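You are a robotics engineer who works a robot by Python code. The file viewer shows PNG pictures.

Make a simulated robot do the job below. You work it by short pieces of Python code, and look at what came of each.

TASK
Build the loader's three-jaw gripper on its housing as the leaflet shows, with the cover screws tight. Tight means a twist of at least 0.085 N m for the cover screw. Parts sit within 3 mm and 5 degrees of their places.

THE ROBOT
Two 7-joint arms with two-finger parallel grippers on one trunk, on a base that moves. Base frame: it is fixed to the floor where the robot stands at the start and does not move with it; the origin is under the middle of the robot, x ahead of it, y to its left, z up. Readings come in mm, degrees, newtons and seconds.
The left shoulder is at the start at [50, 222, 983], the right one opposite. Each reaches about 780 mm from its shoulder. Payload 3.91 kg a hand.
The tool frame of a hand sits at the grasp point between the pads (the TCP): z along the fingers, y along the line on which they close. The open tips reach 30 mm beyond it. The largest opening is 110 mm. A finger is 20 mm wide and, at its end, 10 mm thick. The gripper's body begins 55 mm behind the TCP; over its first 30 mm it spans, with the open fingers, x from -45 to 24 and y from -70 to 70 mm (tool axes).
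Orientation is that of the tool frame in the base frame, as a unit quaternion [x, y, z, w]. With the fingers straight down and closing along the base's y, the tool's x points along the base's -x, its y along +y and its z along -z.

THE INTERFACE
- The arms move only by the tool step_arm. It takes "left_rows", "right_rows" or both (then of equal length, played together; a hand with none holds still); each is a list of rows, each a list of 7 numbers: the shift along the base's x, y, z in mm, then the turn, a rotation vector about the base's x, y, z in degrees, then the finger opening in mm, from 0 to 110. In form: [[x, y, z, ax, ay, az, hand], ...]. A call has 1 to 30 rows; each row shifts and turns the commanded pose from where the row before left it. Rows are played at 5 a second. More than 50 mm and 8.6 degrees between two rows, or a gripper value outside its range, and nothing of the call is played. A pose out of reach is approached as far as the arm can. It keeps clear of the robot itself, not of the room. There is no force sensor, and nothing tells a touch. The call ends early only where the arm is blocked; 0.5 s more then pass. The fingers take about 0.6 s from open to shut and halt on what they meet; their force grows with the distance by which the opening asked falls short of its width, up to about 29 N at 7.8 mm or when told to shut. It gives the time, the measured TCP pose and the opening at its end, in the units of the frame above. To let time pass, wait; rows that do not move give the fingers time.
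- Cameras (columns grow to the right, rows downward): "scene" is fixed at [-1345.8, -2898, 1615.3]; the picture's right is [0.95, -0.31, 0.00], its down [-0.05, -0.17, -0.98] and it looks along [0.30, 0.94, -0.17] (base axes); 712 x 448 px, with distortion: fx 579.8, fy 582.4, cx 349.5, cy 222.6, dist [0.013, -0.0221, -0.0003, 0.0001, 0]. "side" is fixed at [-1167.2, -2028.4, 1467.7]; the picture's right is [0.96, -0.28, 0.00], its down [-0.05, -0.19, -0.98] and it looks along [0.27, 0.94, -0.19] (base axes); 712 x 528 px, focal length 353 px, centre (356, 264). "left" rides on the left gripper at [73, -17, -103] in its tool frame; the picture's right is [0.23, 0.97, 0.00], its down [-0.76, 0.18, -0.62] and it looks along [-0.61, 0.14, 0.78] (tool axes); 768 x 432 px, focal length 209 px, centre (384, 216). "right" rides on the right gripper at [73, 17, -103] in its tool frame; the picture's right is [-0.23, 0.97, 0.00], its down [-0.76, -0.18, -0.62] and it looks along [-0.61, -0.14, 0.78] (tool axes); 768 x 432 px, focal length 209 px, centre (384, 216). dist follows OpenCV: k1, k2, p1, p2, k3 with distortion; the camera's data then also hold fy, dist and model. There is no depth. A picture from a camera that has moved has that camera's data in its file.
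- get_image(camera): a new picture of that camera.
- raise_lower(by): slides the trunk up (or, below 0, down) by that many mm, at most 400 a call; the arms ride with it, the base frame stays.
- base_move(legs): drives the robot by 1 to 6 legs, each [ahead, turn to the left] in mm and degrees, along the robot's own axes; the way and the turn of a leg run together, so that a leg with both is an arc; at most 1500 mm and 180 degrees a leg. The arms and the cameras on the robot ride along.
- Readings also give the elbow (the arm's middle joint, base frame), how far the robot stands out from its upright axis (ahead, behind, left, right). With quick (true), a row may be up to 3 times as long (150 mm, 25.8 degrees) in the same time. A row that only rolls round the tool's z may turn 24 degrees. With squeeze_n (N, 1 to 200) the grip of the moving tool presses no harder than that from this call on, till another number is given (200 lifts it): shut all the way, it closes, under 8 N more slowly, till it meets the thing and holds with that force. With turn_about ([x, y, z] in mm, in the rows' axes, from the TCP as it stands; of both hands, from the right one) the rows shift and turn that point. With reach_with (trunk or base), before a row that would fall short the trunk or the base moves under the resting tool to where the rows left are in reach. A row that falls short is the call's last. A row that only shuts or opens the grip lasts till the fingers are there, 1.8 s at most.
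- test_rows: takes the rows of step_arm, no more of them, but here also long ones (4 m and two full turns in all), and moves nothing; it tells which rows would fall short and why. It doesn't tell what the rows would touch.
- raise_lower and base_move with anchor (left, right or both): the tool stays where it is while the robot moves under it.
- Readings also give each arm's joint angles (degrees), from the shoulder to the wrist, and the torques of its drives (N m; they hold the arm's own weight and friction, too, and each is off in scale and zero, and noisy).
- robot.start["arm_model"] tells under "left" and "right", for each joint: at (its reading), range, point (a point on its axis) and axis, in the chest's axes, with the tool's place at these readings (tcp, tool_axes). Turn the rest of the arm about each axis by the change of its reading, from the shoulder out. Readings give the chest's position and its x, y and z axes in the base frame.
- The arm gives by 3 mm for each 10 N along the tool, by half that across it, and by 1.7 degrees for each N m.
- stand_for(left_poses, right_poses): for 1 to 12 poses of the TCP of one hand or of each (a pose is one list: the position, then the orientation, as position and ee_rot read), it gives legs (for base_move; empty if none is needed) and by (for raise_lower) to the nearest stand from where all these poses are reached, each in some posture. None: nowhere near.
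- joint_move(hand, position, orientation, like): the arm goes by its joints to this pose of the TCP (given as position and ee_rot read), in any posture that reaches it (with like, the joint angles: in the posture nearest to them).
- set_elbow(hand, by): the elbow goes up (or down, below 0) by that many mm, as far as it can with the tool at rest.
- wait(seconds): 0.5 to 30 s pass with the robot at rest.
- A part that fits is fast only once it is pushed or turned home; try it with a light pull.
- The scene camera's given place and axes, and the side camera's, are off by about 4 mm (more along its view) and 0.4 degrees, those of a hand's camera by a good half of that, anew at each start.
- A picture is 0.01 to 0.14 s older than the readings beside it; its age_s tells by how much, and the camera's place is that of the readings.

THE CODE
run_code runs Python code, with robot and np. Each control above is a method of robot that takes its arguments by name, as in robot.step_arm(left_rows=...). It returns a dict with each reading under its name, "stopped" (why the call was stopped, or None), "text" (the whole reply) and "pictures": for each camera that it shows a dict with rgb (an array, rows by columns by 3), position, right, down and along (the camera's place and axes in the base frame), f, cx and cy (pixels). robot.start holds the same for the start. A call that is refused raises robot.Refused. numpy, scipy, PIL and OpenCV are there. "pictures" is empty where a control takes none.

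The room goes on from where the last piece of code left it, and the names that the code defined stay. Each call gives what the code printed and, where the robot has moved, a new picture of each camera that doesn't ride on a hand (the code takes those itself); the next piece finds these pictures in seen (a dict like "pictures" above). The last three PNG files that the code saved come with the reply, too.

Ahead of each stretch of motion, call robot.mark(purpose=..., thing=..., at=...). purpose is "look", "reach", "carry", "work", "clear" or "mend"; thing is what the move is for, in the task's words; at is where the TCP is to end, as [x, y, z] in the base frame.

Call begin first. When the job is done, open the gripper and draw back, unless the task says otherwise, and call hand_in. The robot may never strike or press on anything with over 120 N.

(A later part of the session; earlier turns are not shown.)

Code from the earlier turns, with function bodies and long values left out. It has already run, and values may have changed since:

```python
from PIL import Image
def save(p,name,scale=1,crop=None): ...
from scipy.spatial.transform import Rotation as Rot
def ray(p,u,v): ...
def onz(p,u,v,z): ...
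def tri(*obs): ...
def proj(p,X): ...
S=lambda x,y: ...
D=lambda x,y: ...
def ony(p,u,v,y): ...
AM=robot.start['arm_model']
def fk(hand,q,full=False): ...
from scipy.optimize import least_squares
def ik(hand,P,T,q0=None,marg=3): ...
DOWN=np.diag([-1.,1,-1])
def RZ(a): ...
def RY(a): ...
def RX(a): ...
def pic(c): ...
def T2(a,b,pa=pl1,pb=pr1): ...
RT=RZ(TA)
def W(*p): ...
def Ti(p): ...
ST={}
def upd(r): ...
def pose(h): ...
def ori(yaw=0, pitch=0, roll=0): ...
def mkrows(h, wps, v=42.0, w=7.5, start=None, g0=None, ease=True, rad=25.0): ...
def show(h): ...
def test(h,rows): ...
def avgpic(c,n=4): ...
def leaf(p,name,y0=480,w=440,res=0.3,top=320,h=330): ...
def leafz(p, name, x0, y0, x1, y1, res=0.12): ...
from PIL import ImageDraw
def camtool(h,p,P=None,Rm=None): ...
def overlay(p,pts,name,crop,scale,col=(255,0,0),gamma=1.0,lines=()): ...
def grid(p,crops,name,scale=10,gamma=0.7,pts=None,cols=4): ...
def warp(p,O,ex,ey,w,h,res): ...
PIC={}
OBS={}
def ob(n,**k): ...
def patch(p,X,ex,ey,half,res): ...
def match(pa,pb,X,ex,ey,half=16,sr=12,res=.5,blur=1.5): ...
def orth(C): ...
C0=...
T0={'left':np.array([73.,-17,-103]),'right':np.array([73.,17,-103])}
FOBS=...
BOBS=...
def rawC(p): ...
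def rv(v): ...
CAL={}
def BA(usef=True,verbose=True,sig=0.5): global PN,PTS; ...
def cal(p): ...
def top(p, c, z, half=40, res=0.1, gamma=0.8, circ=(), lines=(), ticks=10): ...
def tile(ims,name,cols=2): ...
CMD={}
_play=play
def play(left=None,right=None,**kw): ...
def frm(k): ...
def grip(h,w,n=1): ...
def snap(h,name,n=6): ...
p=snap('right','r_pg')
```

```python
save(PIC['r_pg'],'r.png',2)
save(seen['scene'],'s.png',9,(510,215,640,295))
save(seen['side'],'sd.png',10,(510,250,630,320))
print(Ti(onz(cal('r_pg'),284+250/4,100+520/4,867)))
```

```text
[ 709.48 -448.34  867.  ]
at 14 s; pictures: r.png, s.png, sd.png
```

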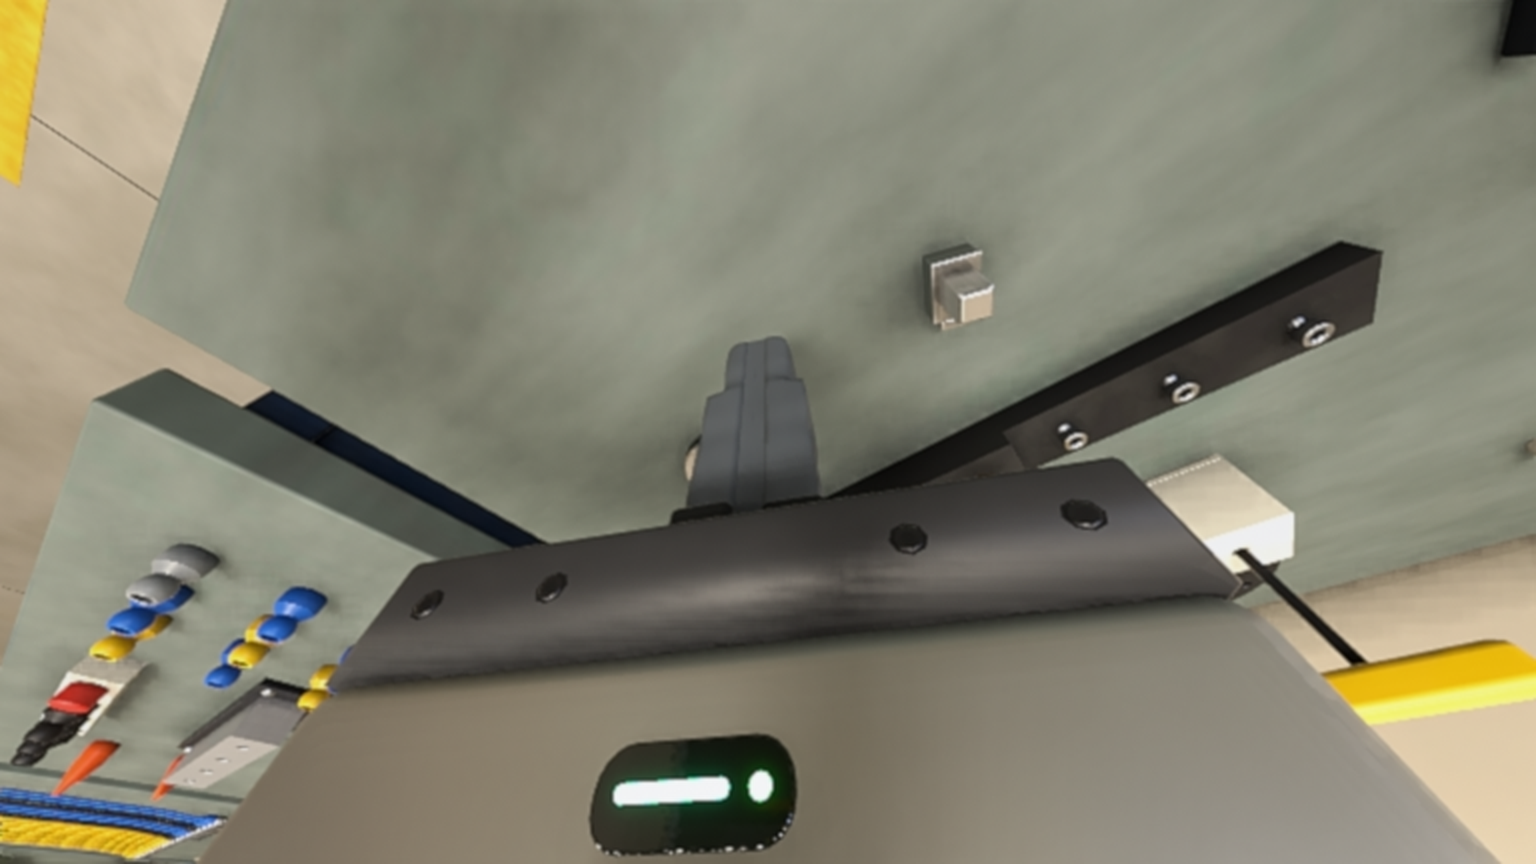

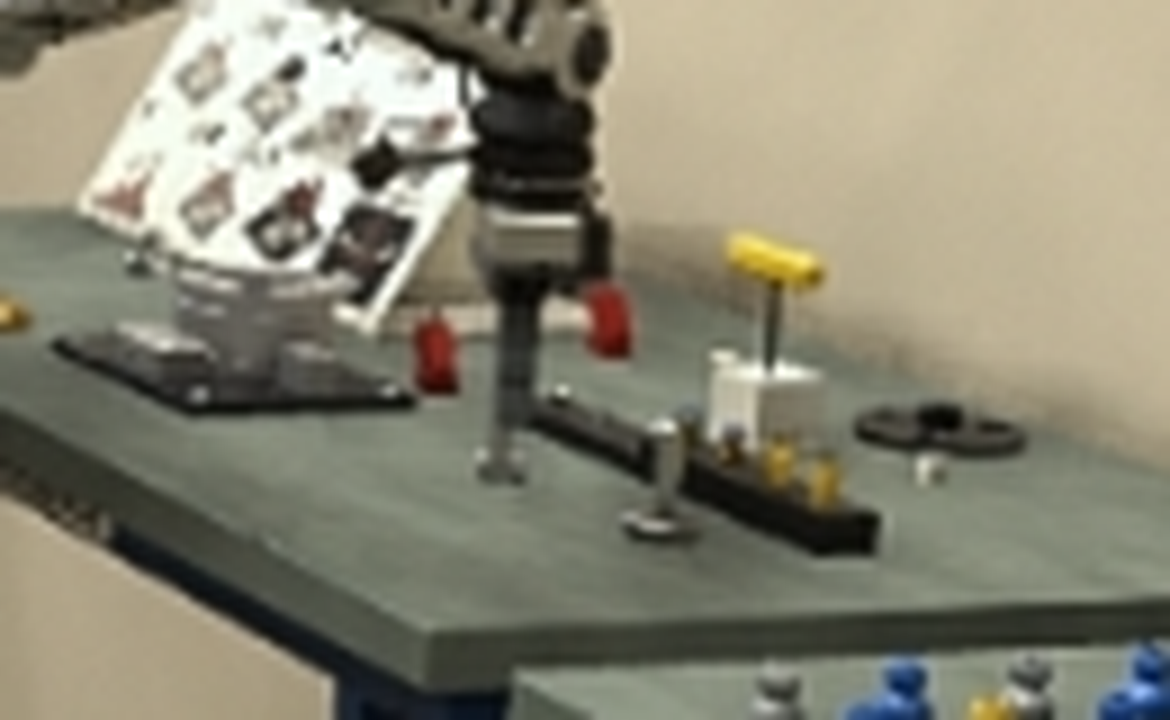

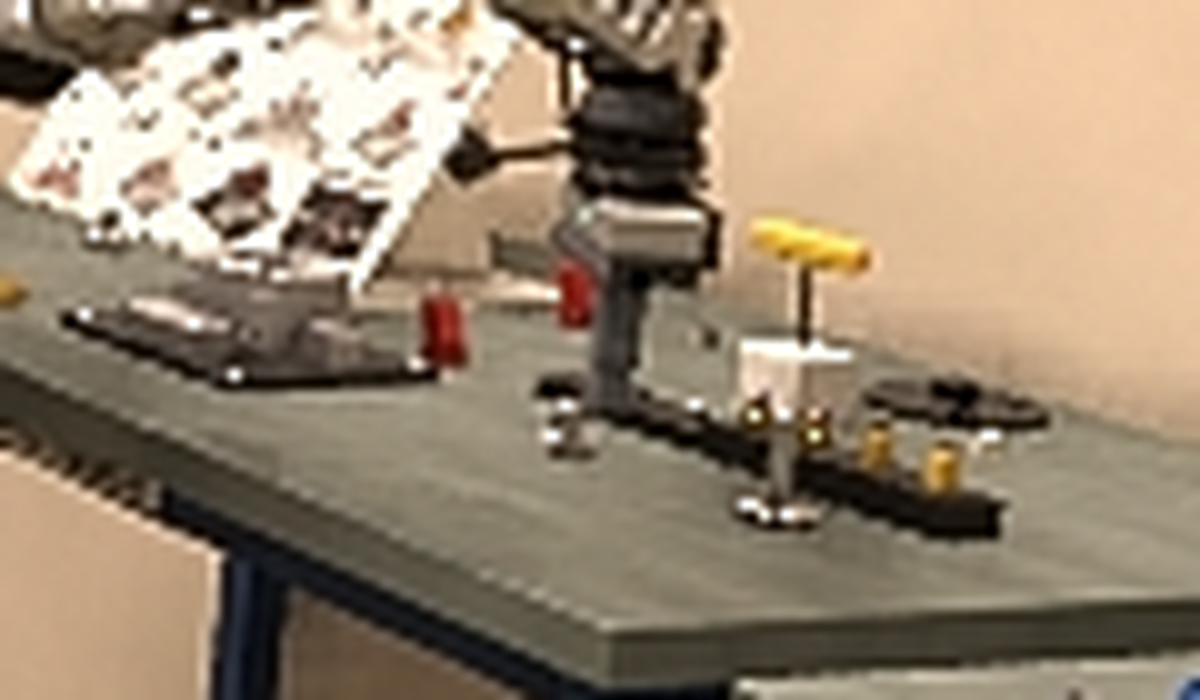

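```python
robot.mark(purpose='mend',thing='the piston',at=list(W(719,-431,980)))
play(right=mkrows('right',[(W(674,-374,975),ori(-25),20),(W(719,-431,980),None,36)],start=frm('r_pg'),v=35))
p=snap('right','r_piston2'); save(p,'r.png',2)
tile([top('r_piston2',(719,-431),867,35),top('r_piston2',(719,-431),925.5,35)],'a.png')
```

```text
right T [ 718.3 -434.8  981.2] yaw,pitch,roll [-24.8   0.    0.3] w 36.1 q [ -25.  116.   13.   95.  -66.   75. -145.] t 15.2
   meas-cmd [-0.3 -1.6  1. ] rot [ 0.2 -0.2  0.3]
r_piston2 cam-tcp [ 718.59 -433.39  981.1 ] ypr [-24.91  -0.01   0.15] minus cmd [-0.  -0.2  1. ]
at 15 s; pictures: scene, side, r.png, a.png
```

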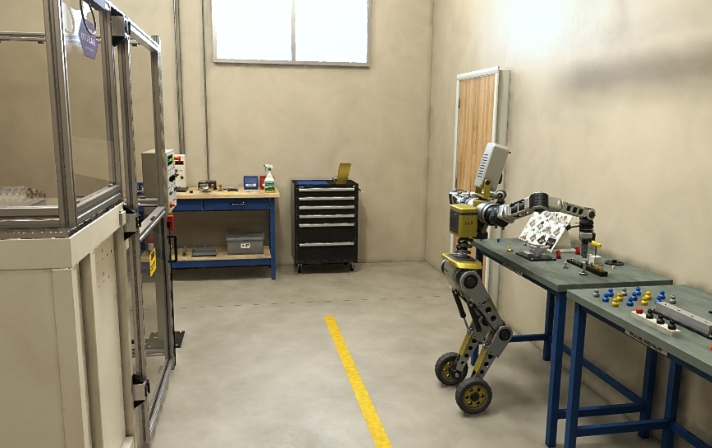

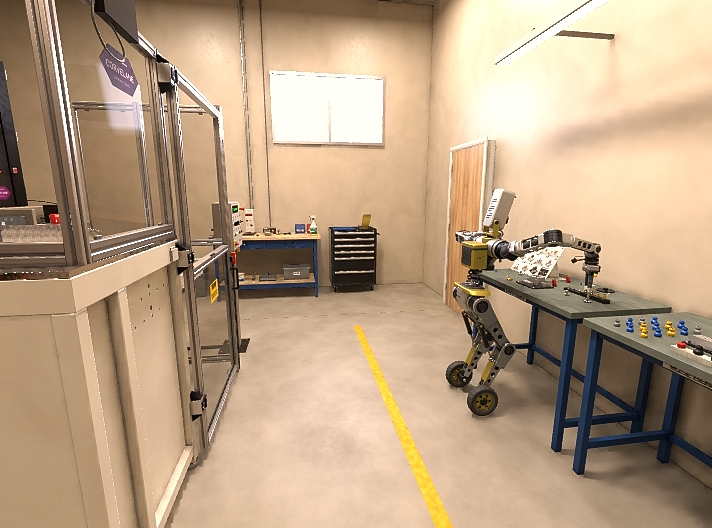

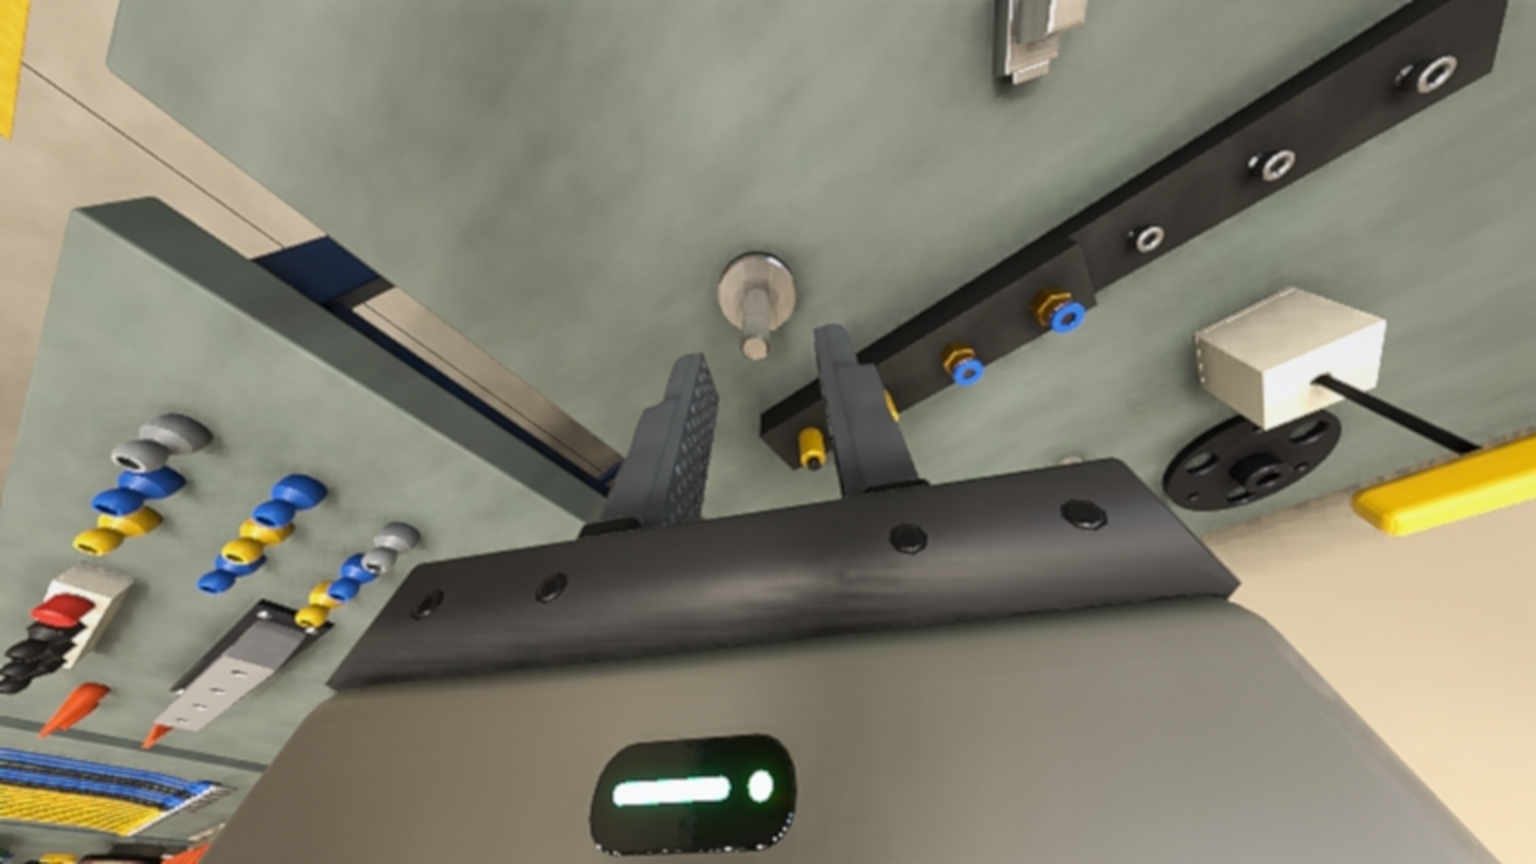

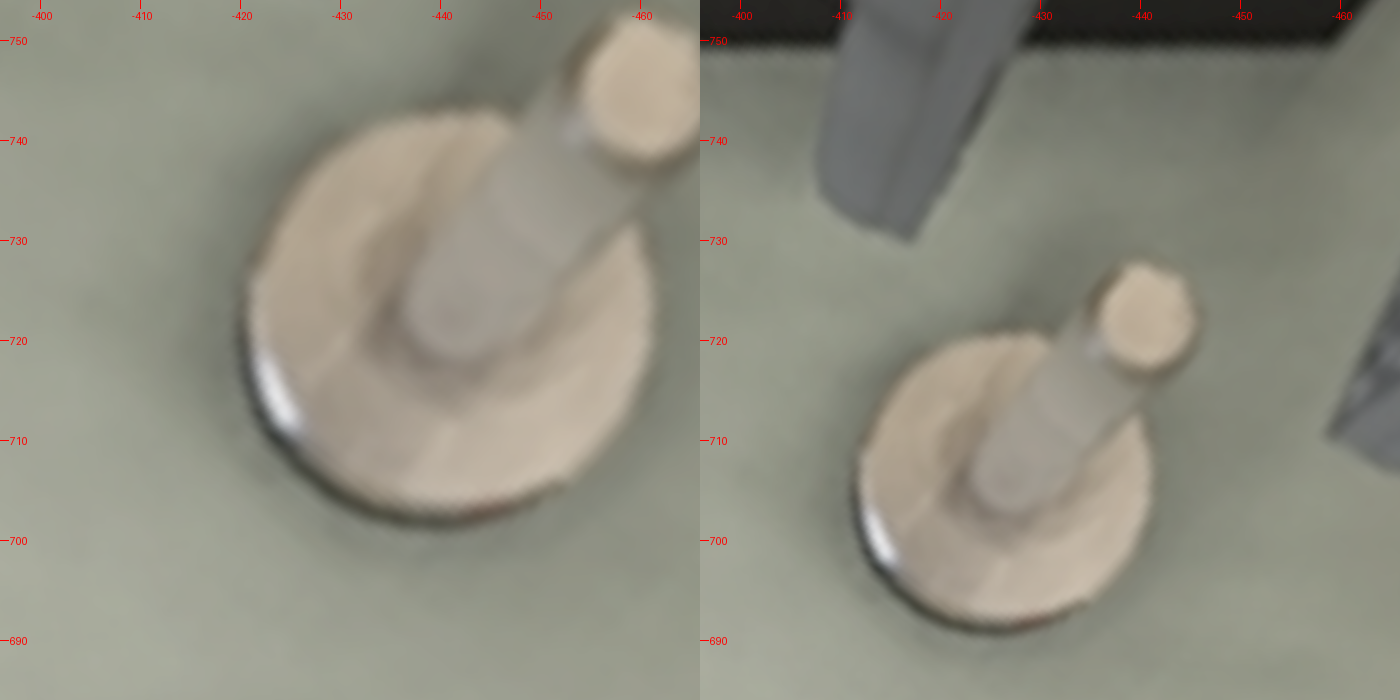

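```python
def go(h,wps,v=42.,**kw):
    rows=mkrows(h,[(W(p),r_,g) for p,r_,g in wps],start=tuple(CMD[h]),v=v); return play(**{h:rows},**kw)
robot.mark(purpose='reach',thing='the piston',at=list(W(722.4,-440.5,939)))
go('right',[((722.4,-440.5,962),ori(-25),30),((722.4,-440.5,939),None,26)],v=25)
p=snap('right','r_pg'); save(p,'r.png',5,(304,120,464,270))
tile([top('r_pg',(722,-440),867,35),top('r_pg',(722,-440),925.5,35)],'a.png')
```

```text
right T [ 724.1 -442.1  939.7] yaw,pitch,roll [-24.8   0.    0.3] w 25.3 q [ -32.  116.   13.   93.  -68.   69. -146.] t 16.5
   meas-cmd [ 1.7 -1.6  0.7] rot [ 0.2 -0.1  0.2]
r_pg cam-tcp [ 723.33 -440.17  939.58] ypr [-24.96  -0.03   0.14] minus cmd [0.9 0.3 0.6]
at 17 s; pictures: scene, side, r.png, a.png
```

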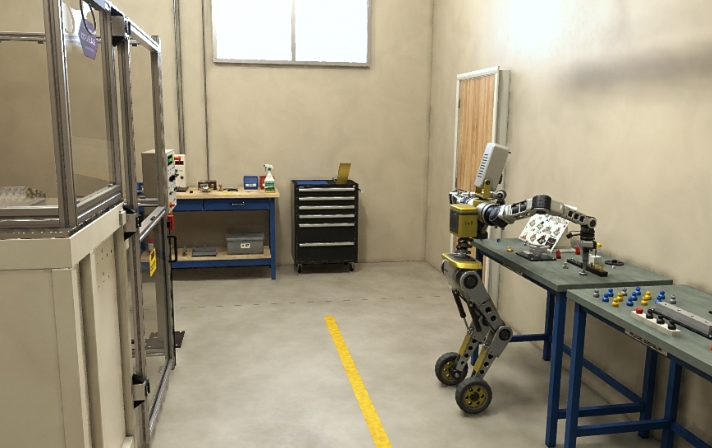

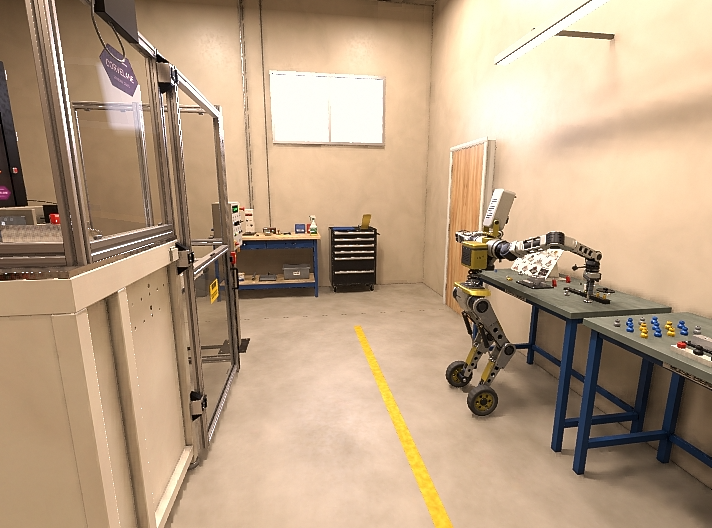

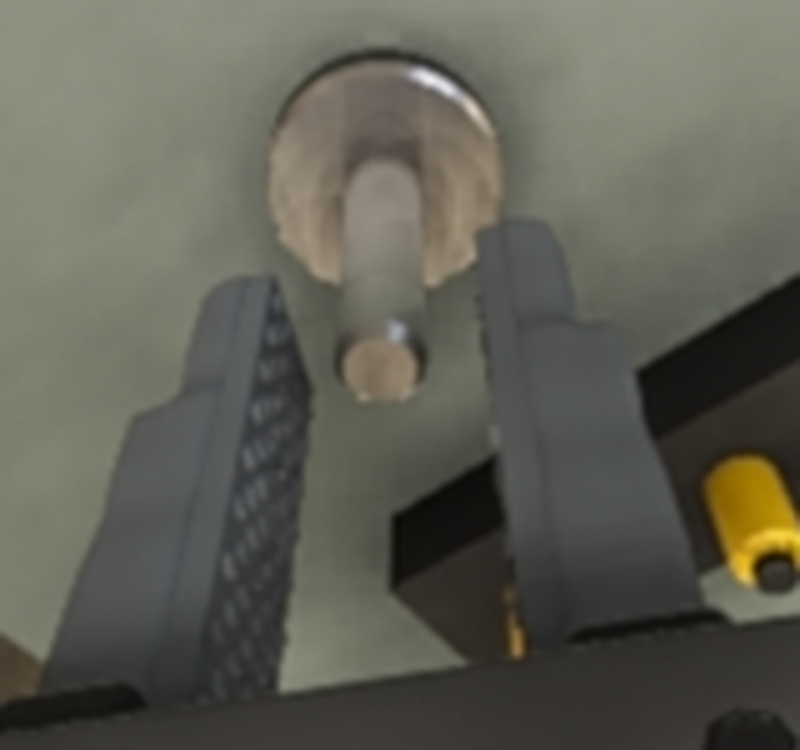

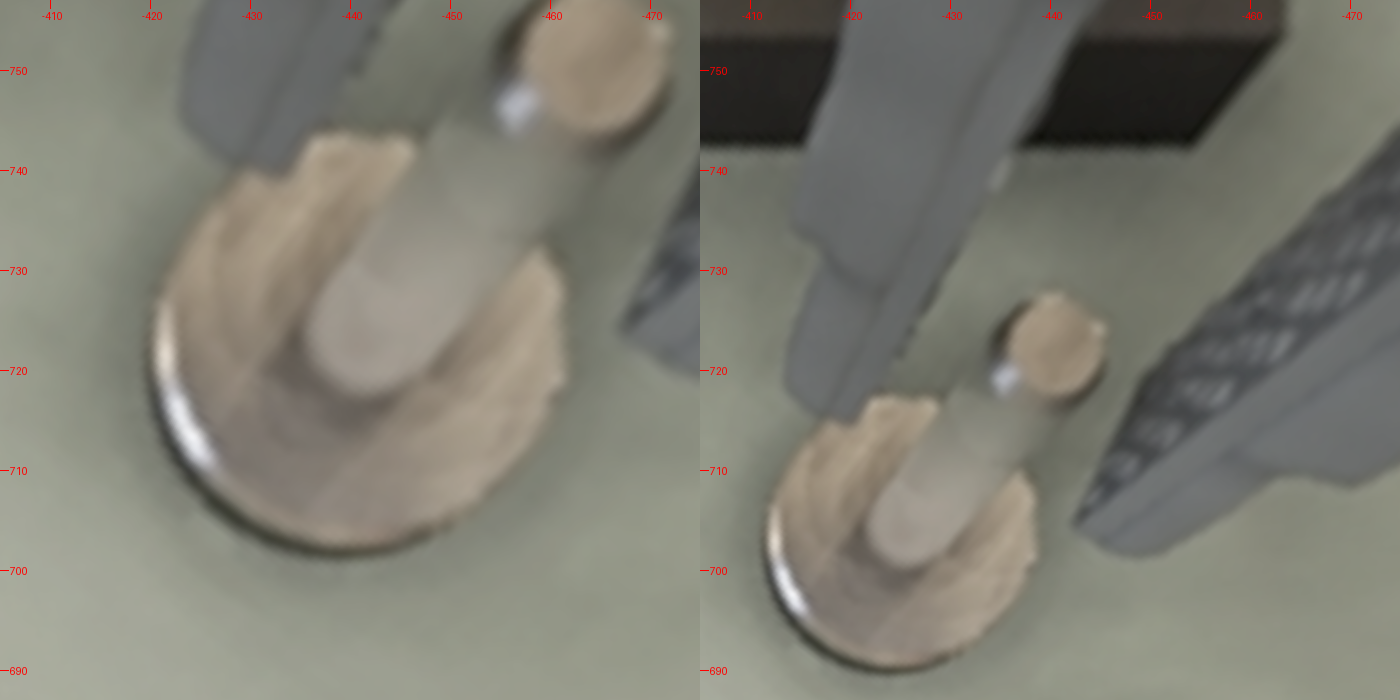

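```python
play(right=grip('right',0),squeeze_n=15)
p=snap('right','r_pg2'); save(p,'r.png',5,(304,120,464,270))
```

```text
right T [ 723.9 -442.1  939.7] yaw,pitch,roll [-24.8   0.    0.3] w 11.8 q [ -32.  116.   13.   93.  -68.   69. -146.] t 17.8
   meas-cmd [ 1.5 -1.6  0.7] rot [ 0.2 -0.1  0.2]
r_pg2 cam-tcp [ 723.1  -440.12  939.58] ypr [-24.97  -0.03   0.14] minus cmd [0.7 0.4 0.6]
at 18 s; pictures: scene, side, r.png
```

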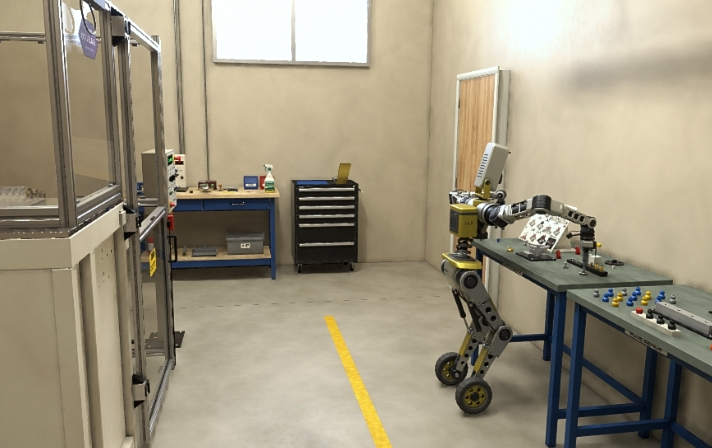

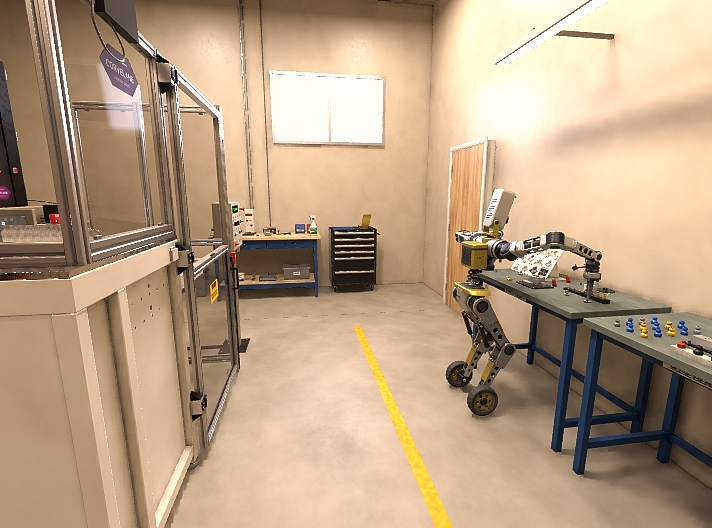

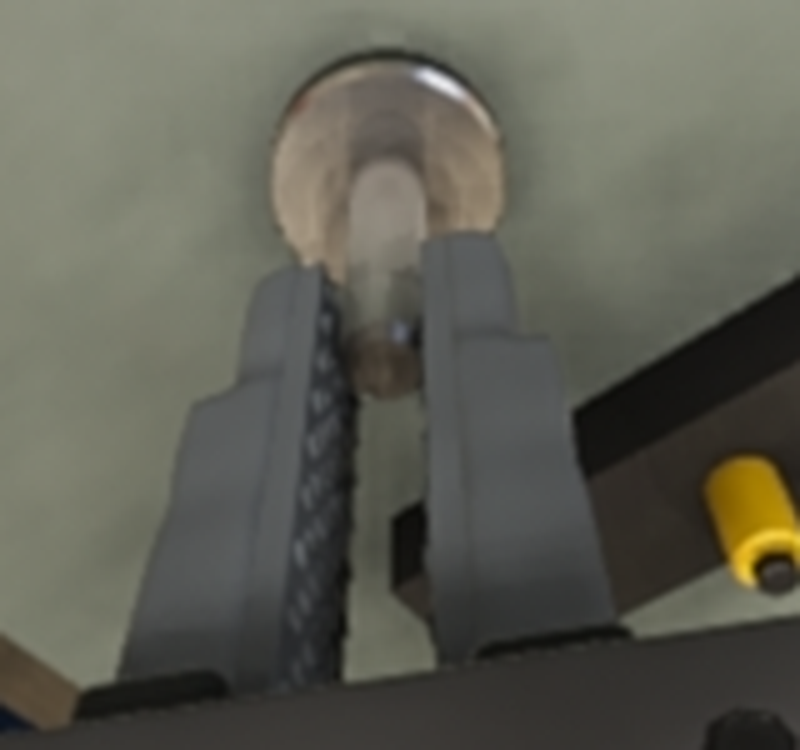

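```python
robot.mark(purpose='carry',thing='the piston',at=list(W(684,-39.6,1018)))
go('right',[((722,-435,985),None,None),((712,-370,1028),None,None),((690,-110,1030),None,None),((684,-39.6,1018),ori(-25),None)])
p=snap('right','r_h1'); save(p,'r.png',2)
tile([top('r_h1',(684,-40),925,60,.1)],'a.png')
```

```text
right T [ 686.9  -71.7 1022.7] yaw,pitch,roll [-24.9   0.4  -0. ] w 11.8 q [-66. 147.  81. 113. -70.  86. -78.] t 20.6
   meas-cmd [  2.9 -32.1   4.7] rot [-0.2 -0.3  0.1]
r_h1 cam-tcp [ 687.47  -70.08 1022.27] ypr [-24.94   0.26   0.05] minus cmd [  3.5 -30.5   4.3]
at 21 s; pictures: scene, side, r.png, a.png
```

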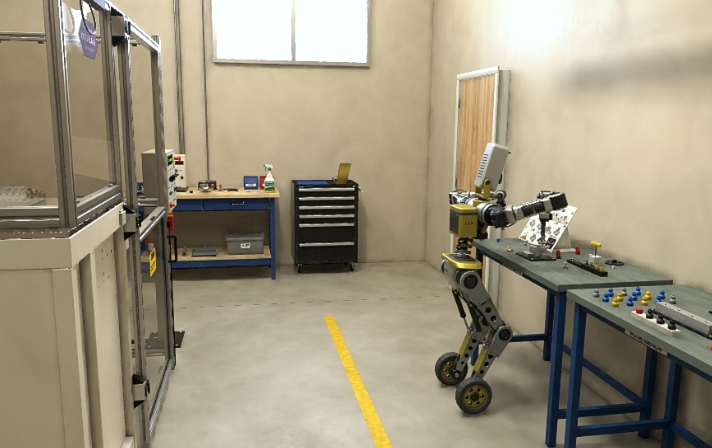

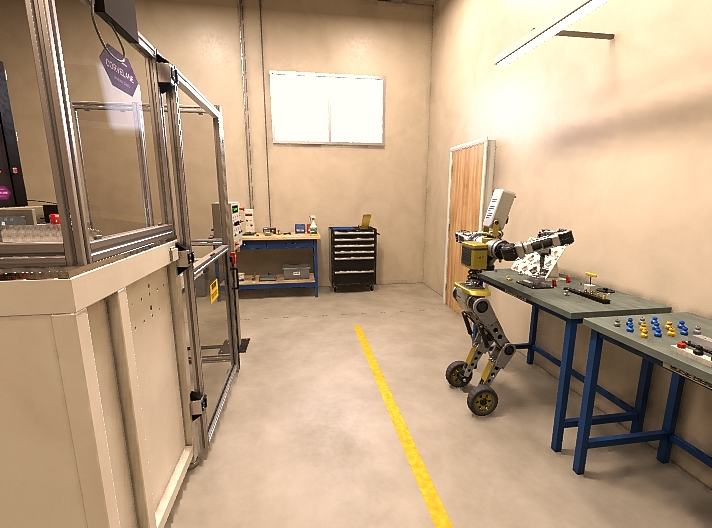

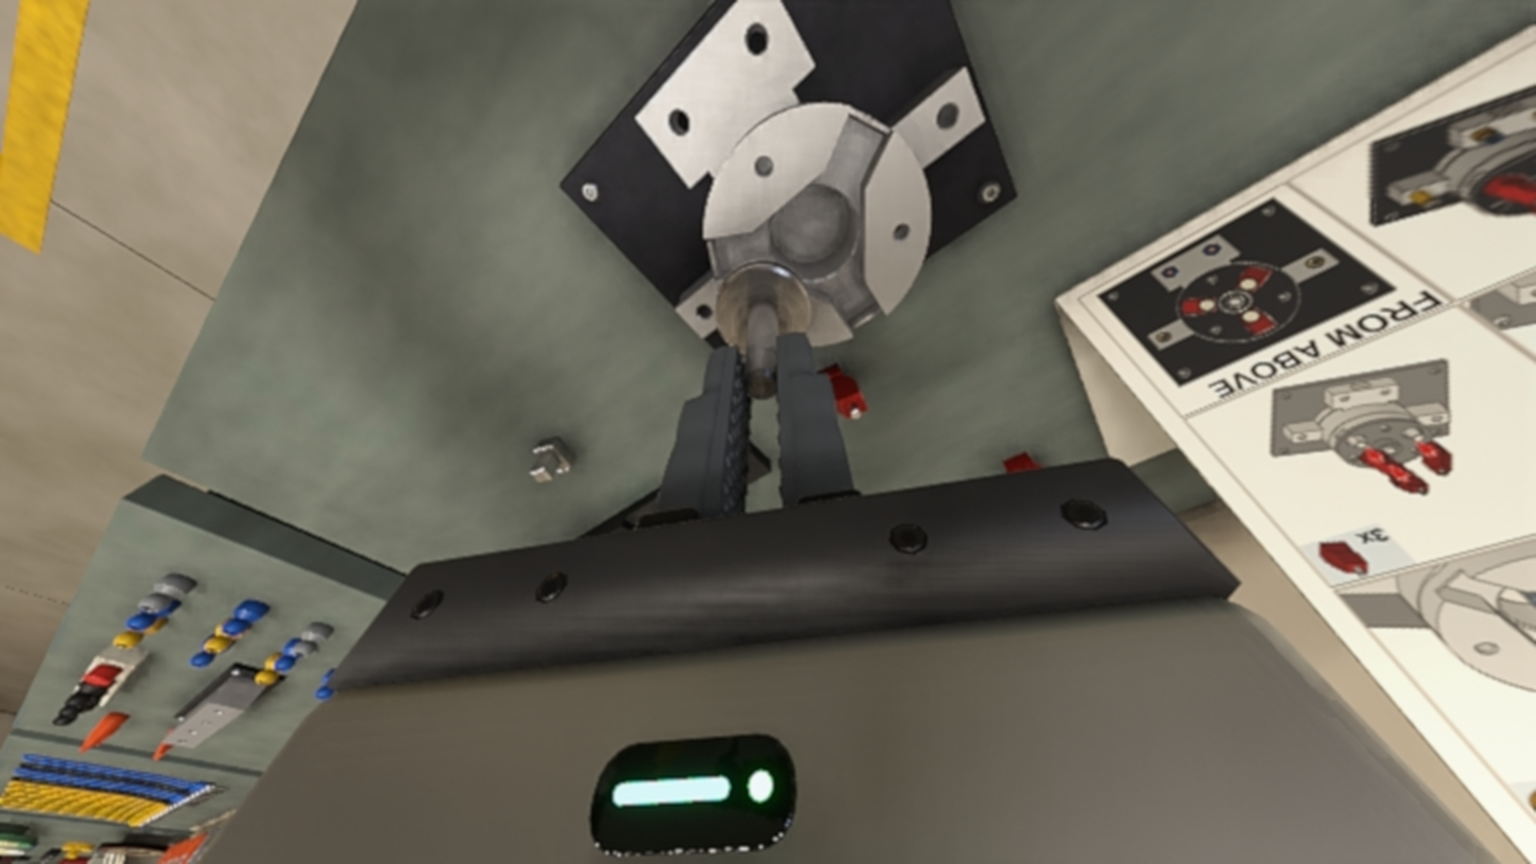

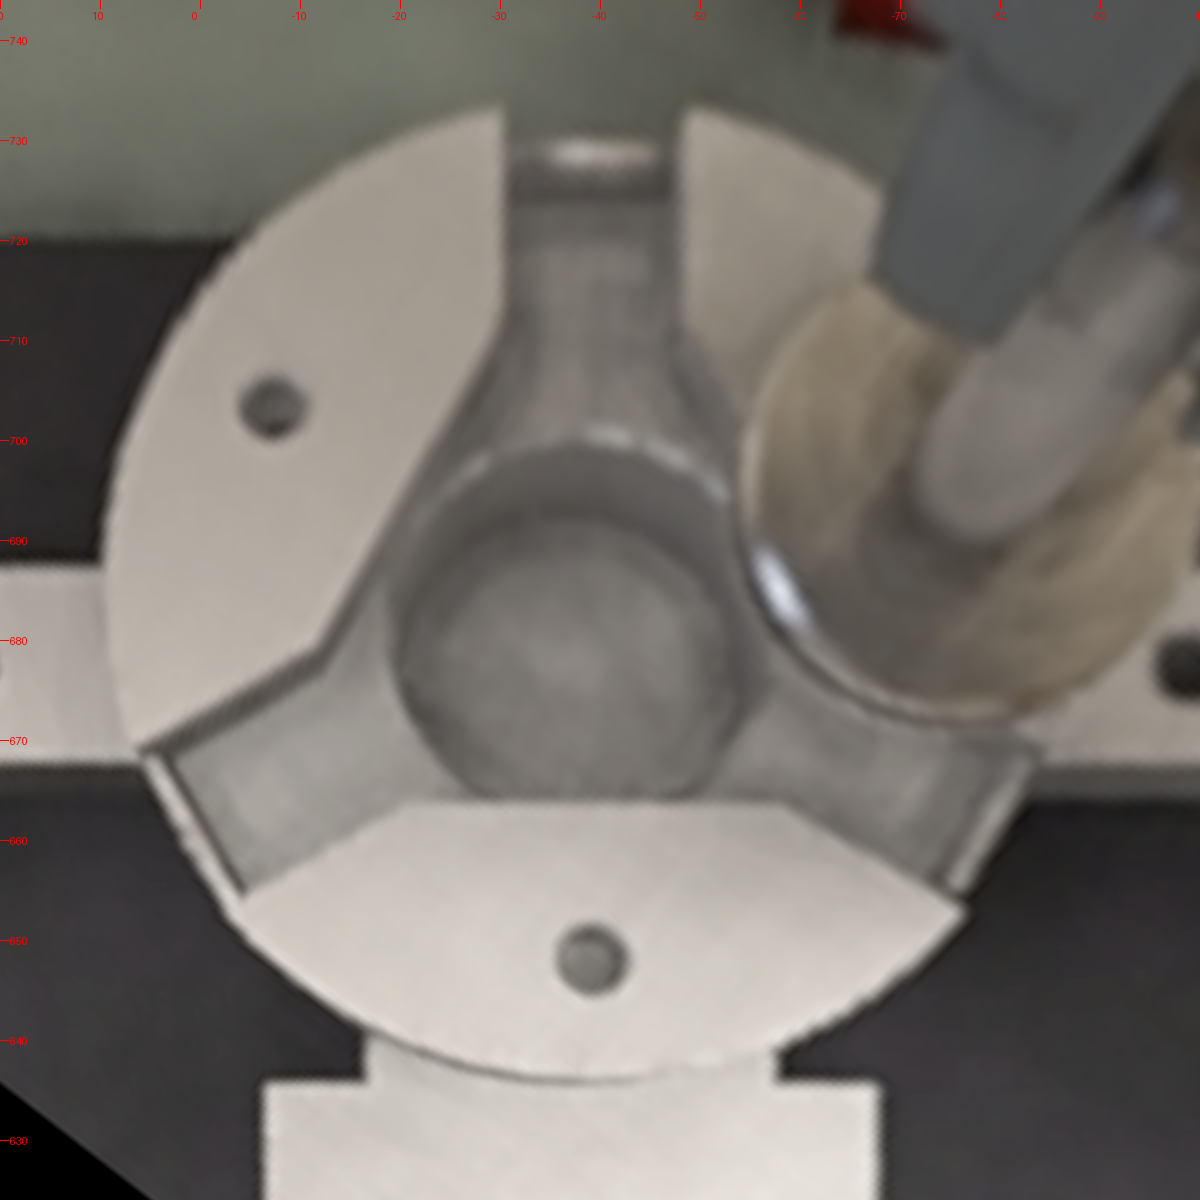

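```python
def ch():
    return np.array(ST['chest position'],float),orth(np.array(ST['chest axes'],float).T)
print(ST['chest axes'],ST['chest position'],ST['robot x, y, heading'])
def chestR(): return RZ(ST['robot x, y, heading'][2])
def ikT(h,p,Rm,q0,marg=3):
    return ik(h,chestR().T@(W(p)-np.array(ST['chest position'])),chestR().T@Rm,q0,marg)
def fkT(h,q,full=False):
    P,Tm,pts,ax=fk(h,q,True); f=lambda x:Ti(chestR()@x+np.array(ST['chest position']))
    return (f(P),RT.T@chestR()@Tm,f(pts[3])) 
q0=np.array(ST['right_joint angles']); print(fkT('right',q0)[0])
rows=mkrows('right',[(W(684,-39.6,1018),ori(-25),None)])
print(robot.test_rows(right_rows=rows)['text'])
for z in(1060,1090):
    qa,e=ikT('right',(687,-72,z),ori(-25),q0,0); print(qa,e)
    qb,e=ikT('right',(684,-40,z),ori(-25),[100,25,-85,105,-80,95,-65]); print(qb,e)
    for t in np.linspace(0,1,9):
        P,Tm,E=fkT('right',qa+(qb-qa)*t); print('  ',P.round(0),Tm[:,2],E.round(0))
```

```text
[[0.9914, -0.131, 0.0001], [0.131, 0.9914, 0.0], [-0.0001, 0.0001, 1.0]] [315.0, -20.1, 1122.4] [314.0, -20.2, -7.4]
[ 686.71  -70.13 1022.43]
right hand would fall short: row 1 (row 1: joint 1, 2 at its end (1 is at the shoulder); short by 32.0 mm and 0.0 degrees; another posture of the arm reaches the last pose; with reach_with the robot looks for a place from which the rows are in reach)
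[-62.94 146.89  83.68 109.88 -65.86  90.61 -79.27] 2.134893863781217e-05
[103.78  26.91 -80.81 107.38 -73.4  100.72 -71.86] 2.6286007912432708e-05
   [ 687.  -72. 1060.] [ 0.  0. -1.] [ 598. -347. 1239.]
   [ 718. -207. 1100.] [ 0.11 -0.11 -0.99] [ 515. -410. 1274.]
   [ 700. -318. 1116.] [ 0.15 -0.06 -0.99] [ 433. -460. 1254.]
   [ 675. -373. 1090.] [ 0.16  0.12 -0.98] [ 385. -491. 1191.]
   [ 676. -359. 1047.] [ 0.15  0.35 -0.93] [ 390. -498. 1115.]
   [ 699. -287. 1024.] [ 0.07  0.51 -0.85] [ 445. -482. 1061.]
   [ 713. -186. 1032.] [-0.06  0.53 -0.85] [ 526. -443. 1055.]
   [ 703.  -94. 1051.] [-0.12  0.34 -0.93] [ 598. -386. 1104.]
   [ 684.  -40. 1060.] [ 0.  0. -1.] [ 631. -318. 1191.]
[-63.9  147.    90.01 107.3  -64.76  96.67 -79.06] 1.6883730544685724
[106.61  26.   -78.63 104.51 -70.34 103.74 -72.49] 3.791183482677806e-05
   [ 687.  -73. 1090.] [ 0.  0. -1.] [ 600. -346. 1237.]
   [ 714. -206. 1130.] [ 0.12 -0.1  -0.99] [ 515. -410. 1274.]
   [ 694. -319. 1146.] [ 0.15 -0.05 -0.99] [ 432. -460. 1255.]
   [ 668. -379. 1118.] [ 0.17  0.13 -0.98] [ 384. -491. 1191.]
   [ 671. -370. 1072.] [ 0.16  0.37 -0.91] [ 390. -498. 1114.]
   [ 698. -299. 1049.] [ 0.07  0.54 -0.84] [ 448. -481. 1062.]
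   [ 715. -197. 1058.] [-0.07  0.55 -0.83] [ 530. -442. 1060.]
   [ 705. -100. 1080.] [-0.13  0.36 -0.93] [ 601. -384. 1114.]
   [ 684.  -40. 1090.] [ 0.  0. -1.] [ 629. -313. 1205.]
at 21 s; pictures: scene, side
```

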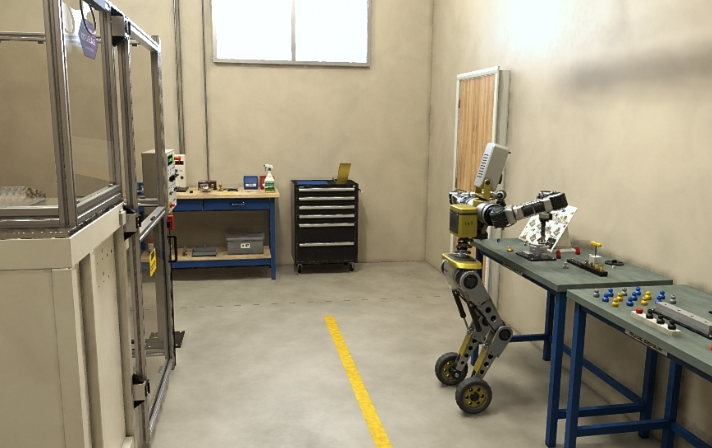

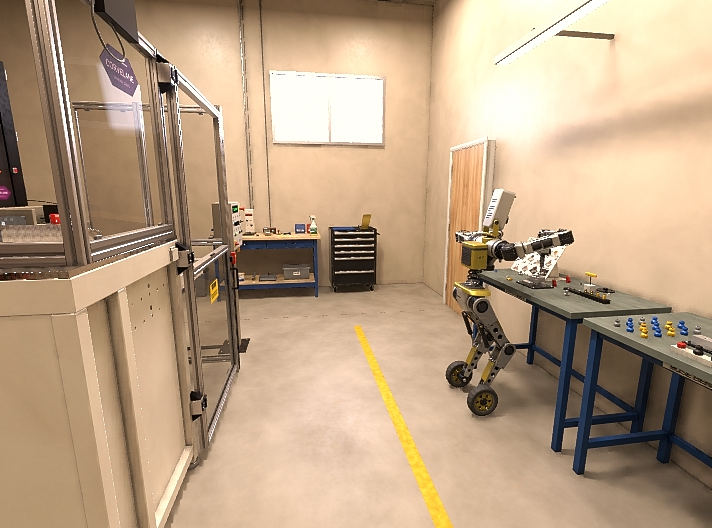

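```python
def ik_fix(h,p,Rm,q0,j,val):
    P=chestR().T@(W(p)-np.array(ST['chest position']));Tm=chestR().T@Rm
    lo=np.array(AM[h]['range'])[:,0];hi=np.array(AM[h]['range'])[:,1]
    def f(q):
        a,t=fk(h,q); return np.r_[a-P,Rot.from_matrix(t@Tm.T).as_rotvec()*300,(q[j]-val)*.05]
    r=least_squares(f,np.clip(q0,lo+.1,hi-.1),bounds=(lo,hi),max_nfev=80); return r.x,np.linalg.norm(r.fun[:6])
for ys in(-120,-200,-260):
    qa,e=ikT('right',(680,ys,1085),ori(-25),q0,0); print('start',ys,qa,round(e,1))
    for q1 in(70,85,100,115,130):
        qb,e=ik_fix('right',(684,-40,1075),ori(-25),np.array([100,25,-85,105,-80,95,-65.]),0,q1)
        pa=np.array([fkT('right',qa+(qb-qa)*t)[0] for t in np.linspace(0,1,21)])
        tl=max(np.degrees(np.arccos(-fkT('right',qa+(qb-qa)*t)[1][2,2])) for t in np.linspace(0,1,11))
        print('   ',qb.round(0),round(e,1),'ymin',pa[:,1].min().round(),'z',pa[:,2].min().round(),pa[:,2].max().round(),'xmax',pa[:,0].max().round(),'tilt',round(tl))
```

```text
start -120 [-59.3  138.18  84.24 112.45 -63.27  95.05 -84.23] 0.0
code26:13: RuntimeWarning: invalid value encountered in arccos
  tl=max(np.degrees(np.arccos(-fkT('right',qa+(qb-qa)*t)[1][2,2])) for t in np.linspace(0,1,11))
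Traceback (most recent call last):
  File "code26", line 14, in <module>
    print('   ',qb.round(0),round(e,1),'ymin',pa[:,1].min().round(),'z',pa[:,2].min().round(),pa[:,2].max().round(),'xmax',pa[:,0].max().round(),'tilt',round(tl))
                                                                                                                                                        ~~~~~^^^^
ValueError: cannot convert float NaN to integer
at 21 s; pictures: none, as the robot has not moved
```

```python
for h in AM: AM[h]['tool_axes']=orth(np.array(AM[h]['tool_axes'])).tolist()
for ys in(-120,-200,-260):
    qa,e=ikT('right',(680,ys,1085),ori(-25),q0,0); print('start',ys,qa,round(e,1))
    for q1 in(70,85,100,115,130):
        qb,e=ik_fix('right',(684,-40,1075),ori(-25),np.array([100,25,-85,105,-80,95,-65.]),0,q1)
        pa=np.array([fkT('right',qa+(qb-qa)*t)[0] for t in np.linspace(0,1,21)])
        tl=max(np.degrees(np.arccos(min(1,-fkT('right',qa+(qb-qa)*t)[1][2,2]))) for t in np.linspace(0,1,11))
        print('   ',qb.round(0),round(e,1),'ymin',pa[:,1].min().round(),'z',pa[:,2].min().round(),pa[:,2].max().round(),'xmax',pa[:,0].max().round(),'tilt',round(tl))
```

```text
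start -120 [-59.3  138.18  84.24 112.45 -63.27  95.05 -84.23] 0.0
    [ 92.  22. -64. 106. -80. 115. -69.] 0.0 ymin -376.0 z 1019.0 1120.0 xmax 707.0 tilt 31
    [ 92.  22. -64. 106. -80. 115. -69.] 0.0 ymin -376.0 z 1019.0 1120.0 xmax 707.0 tilt 31
    [100.  25. -74. 106. -75. 107. -71.] 0.0 ymin -368.0 z 1031.0 1121.0 xmax 708.0 tilt 33
    [115.  27. -91. 106. -66.  94. -75.] 0.0 ymin -353.0 z 1049.0 1122.0 xmax 709.0 tilt 38
    [ 130.   25. -108.  106.  -55.   82.  -82.] 0.0 ymin -341.0 z 1064.0 1122.0 xmax 708.0 tilt 45
start -200 [-56.24 124.41  80.49 114.71 -65.05  98.89 -95.41] 0.0
    [ 92.  22. -64. 106. -80. 115. -69.] 0.0 ymin -370.0 z 1011.0 1098.0 xmax 703.0 tilt 32
    [ 92.  22. -64. 106. -80. 115. -69.] 0.0 ymin -370.0 z 1011.0 1098.0 xmax 703.0 tilt 32
    [100.  25. -74. 106. -75. 107. -71.] 0.0 ymin -361.0 z 1023.0 1099.0 xmax 704.0 tilt 34
    [115.  27. -91. 106. -66.  94. -75.] 0.0 ymin -347.0 z 1039.0 1100.0 xmax 704.0 tilt 39
    [ 130.   25. -108.  106.  -55.   82.  -82.] 0.0 ymin -334.0 z 1052.0 1099.0 xmax 701.0 tilt 46
start -260 [ -48.25  116.03   70.91  113.5   -66.27  100.26 -106.25] 0.0
    [ 92.  22. -64. 106. -80. 115. -69.] 0.0 ymin -371.0 z 1006.0 1088.0 xmax 703.0 tilt 32
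    [ 92.  22. -64. 106. -80. 115. -69.] 0.0 ymin -371.0 z 1006.0 1088.0 xmax 703.0 tilt 32
    [100.  25. -74. 106. -75. 107. -71.] 0.0 ymin -364.0 z 1016.0 1088.0 xmax 703.0 tilt 34
    [115.  27. -91. 106. -66.  94. -75.] 0.0 ymin -352.0 z 1031.0 1089.0 xmax 703.0 tilt 39
    [ 130.   25. -108.  106.  -55.   82.  -82.] 0.0 ymin -341.0 z 1043.0 1089.0 xmax 701.0 tilt 46
at 21 s; pictures: none, as the robot has not moved
```

```python
def play(left=None,right=None,**kw):
    r=_play(left=left,right=right,**kw)
    extra=[l for l in r['text'].split('\n') if not any(l.startswith(k) for k in('t:','left_','right_','trunk travel','robot x','stands out','chest'))]
    if extra: print('NOTE',extra)
    for h,rows in(('left',left),('right',right)):
        if rows:
            for w_ in rows:
                CMD[h][0]=CMD[h][0]+np.array(w_[:3]); CMD[h][1]=rv(w_[3:6])@CMD[h][1]
            print('   meas-cmd',Ti(pose(h)[0]-CMD[h][0]).round(1),'rot',Ti(np.degrees(Rot.from_matrix(pose(h)[1]@CMD[h][1].T).as_rotvec())).round(1))
            if r['stopped'] or 'short' in r['text']: CMD[h]=list(pose(h)); print('   CMD reset')
    return r
CMD['right']=list(frm('r_h1'))
robot.mark(purpose='mend',thing='the piston (the arm needs another shoulder posture)',at=list(W(684,-39.6,1075)))
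go('right',[((684,-110,1070),None,None),((680,-200,1085),ori(-25),None)],squeeze_n=200)
def jm(h,p,Rm,like):
    r=upd(robot.joint_move(hand=h,position=[float(x) for x in W(p)],orientation=[float(x) for x in Rot.from_matrix(Rm).as_quat()],like=[float(x) for x in like]))
    CMD[h]=[W(p),Rm.copy()]; show(h); print(r['stopped'],[l for l in r['text'].split('\n') if not any(l.startswith(k) for k in('t:','left_','right_','trunk travel','robot x','stands out'))]); return r
jm('right',(684,-39.6,1075),ori(-25),[115,27,-91,106,-66,94,-75])
p=snap('right','r_h2'); save(p,'r.png',2)
```

```text
right T [ 678.8 -201.6 1085.6] yaw,pitch,roll [-24.8   0.2   0.3] w 11.3 q [-45. 126.  67. 115. -61.  93. -99.] t 21.9
NOTE ["right joints allow a turn about the tool's z of: [290.0, -70.0]"]
   meas-cmd [-1.2 -1.6  0.6] rot [ 0.2 -0.3  0.2]
Traceback (most recent call last):
  File "code28", line 19, in <module>
    jm('right',(684,-39.6,1075),ori(-25),[115,27,-91,106,-66,94,-75])
    ~~^^^^^^^^^^^^^^^^^^^^^^^^^^^^^^^^^^^^^^^^^^^^^^^^^^^^^^^^^^^^^^^
  File "code28", line 17, in jm
    r=upd(robot.joint_move(hand=h,position=[float(x) for x in W(p)],orientation=[float(x) for x in Rot.from_matrix(Rm).as_quat()],like=[float(x) for x in like]))
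          ~~~~~~~~~~~~~~~~^^^^^^^^^^^^^^^^^^^^^^^^^^^^^^^^^^^^^^^^^^^^^^^^^^^^^^^^^^^^^^^^^^^^^^^^^^^^^^^^^^^^^^^^^^^^^^^^^^^^^^^^^^^^^^^^^^^^^^^^^^^^^^^^^^^^^^
Refused: it found no way there; nothing moved
at 22 s; pictures: scene, side
```

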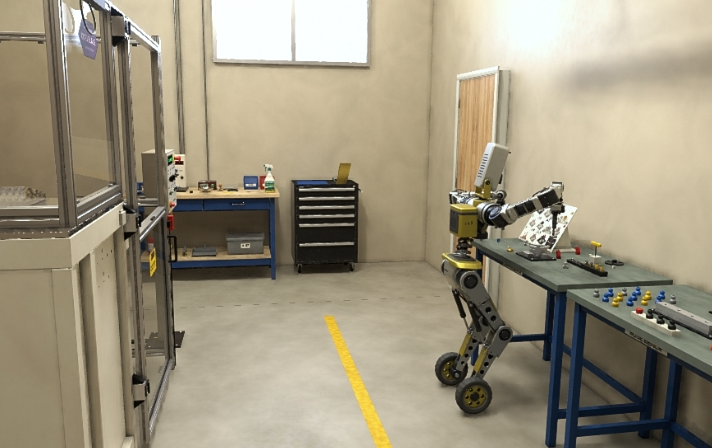

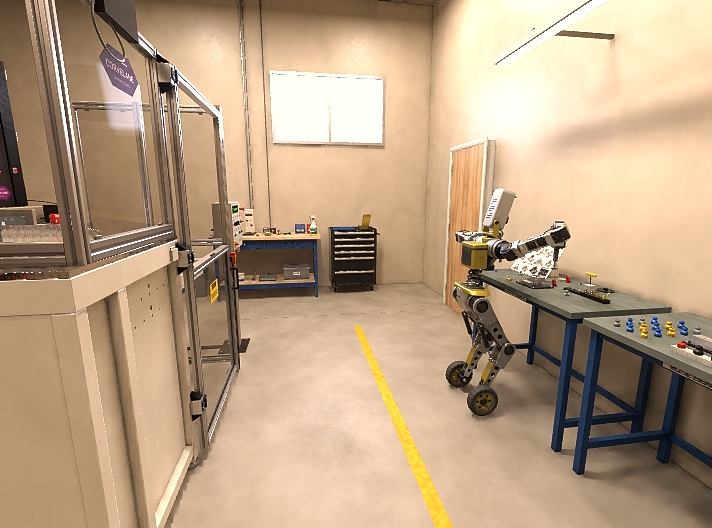

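```python
qa=np.array(ST['right_joint angles']); done=False
for y,z in((-40,1070),(-100,1070),(-160,1075),(-220,1075),(-280,1075)):
    for q1 in(100,115,130,145):
        qb,e=ik_fix('right',(684,y,z),ori(-25),np.array([100,35,-85,105,-80,95,-75.]),0,q1)
        pa=np.array([fkT('right',qa+(qb-qa)*t)[0] for t in np.linspace(0,1,21)])
        print(y,z,qb.round(0),round(e,1),'ymin',pa[:,1].min().round(),'z',pa[:,2].min().round(),end=' ')
        try:
            jm('right',(684,y,z),ori(-25),qb); done=True; break
        except robot.Refused as ex_: print(ex_)
    if done: break
```

```text
-40 1070 [100.  26. -75. 107. -75. 106. -71.] 0.0 ymin -349.0 z 1026.0 it found no way there; nothing moved
-40 1070 [115.  27. -92. 107. -66.  93. -75.] 0.0 ymin -337.0 z 1043.0 it found no way there; nothing moved
-40 1070 [ 130.   25. -110.  107.  -55.   80.  -82.] 0.0 ymin -325.0 z 1057.0 it found no way there; nothing moved
-40 1070 [ 145.   17. -127.  107.  -40.   68.  -94.] 0.0 ymin -312.0 z 1065.0 it found no way there; nothing moved
-100 1070 [100.  37. -75. 112. -74. 107. -77.] 0.0 ymin -347.0 z 1034.0 it found no way there; nothing moved
-100 1070 [115.  38. -92. 112. -67.  95. -81.] 0.0 ymin -337.0 z 1044.0 it found no way there; nothing moved
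-100 1070 [ 130.   36. -110.  112.  -59.   84.  -86.] 0.0 ymin -328.0 z 1053.0 it found no way there; nothing moved
-100 1070 [ 145.   29. -128.  112.  -47.   72.  -96.] 0.0 ymin -315.0 z 1061.0 it found no way there; nothing moved
-160 1075 [100.  48. -73. 114. -73. 109. -84.] 0.0 ymin -349.0 z 1042.0 it found no way there; nothing moved
-160 1075 [115.  49. -91. 114. -68.  99. -88.] 0.0 ymin -343.0 z 1047.0 it found no way there; nothing moved
-160 1075 [ 130.   47. -109.  114.  -62.   90.  -92.] 0.0 ymin -335.0 z 1050.0 it found no way there; nothing moved
-160 1075 [ 145.   41. -128.  114.  -53.   79.  -99.] 0.0 ymin -325.0 z 1054.0 it found no way there; nothing moved
-220 1075 [100.  58. -73. 115. -74. 110. -94.] 0.0 ymin -358.0 z 1047.0 it found no way there; nothing moved
-220 1075 [115.  59. -91. 115. -70. 103. -97.] 0.0 ymin -354.0 z 1048.0 it found no way there; nothing moved
-220 1075 [ 130.   58. -110.  115.  -65.   95. -100.] 0.0 ymin -349.0 z 1047.0 it found no way there; nothing moved
-220 1075 [ 145.   53. -128.  115.  -59.   86. -105.] 0.0 ymin -340.0 z 1046.0 it found no way there; nothing moved
-280 1075 [ 100.   67.  -73.  113.  -76.  112. -106.] 0.0 ymin -374.0 z 1052.0 it found no way there; nothing moved
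-280 1075 [ 115.   68.  -91.  113.  -72.  106. -107.] 0.0 ymin -372.0 z 1050.0 it found no way there; nothing moved
-280 1075 [ 130.   67. -109.  113.  -69.  101. -110.] 0.0 ymin -369.0 z 1046.0 it found no way there; nothing moved
-280 1075 [ 145.   63. -128.  113.  -65.   94. -112.] 0.0 ymin -362.0 z 1041.0 it found no way there; nothing moved
at 22 s; pictures: scene, side
```

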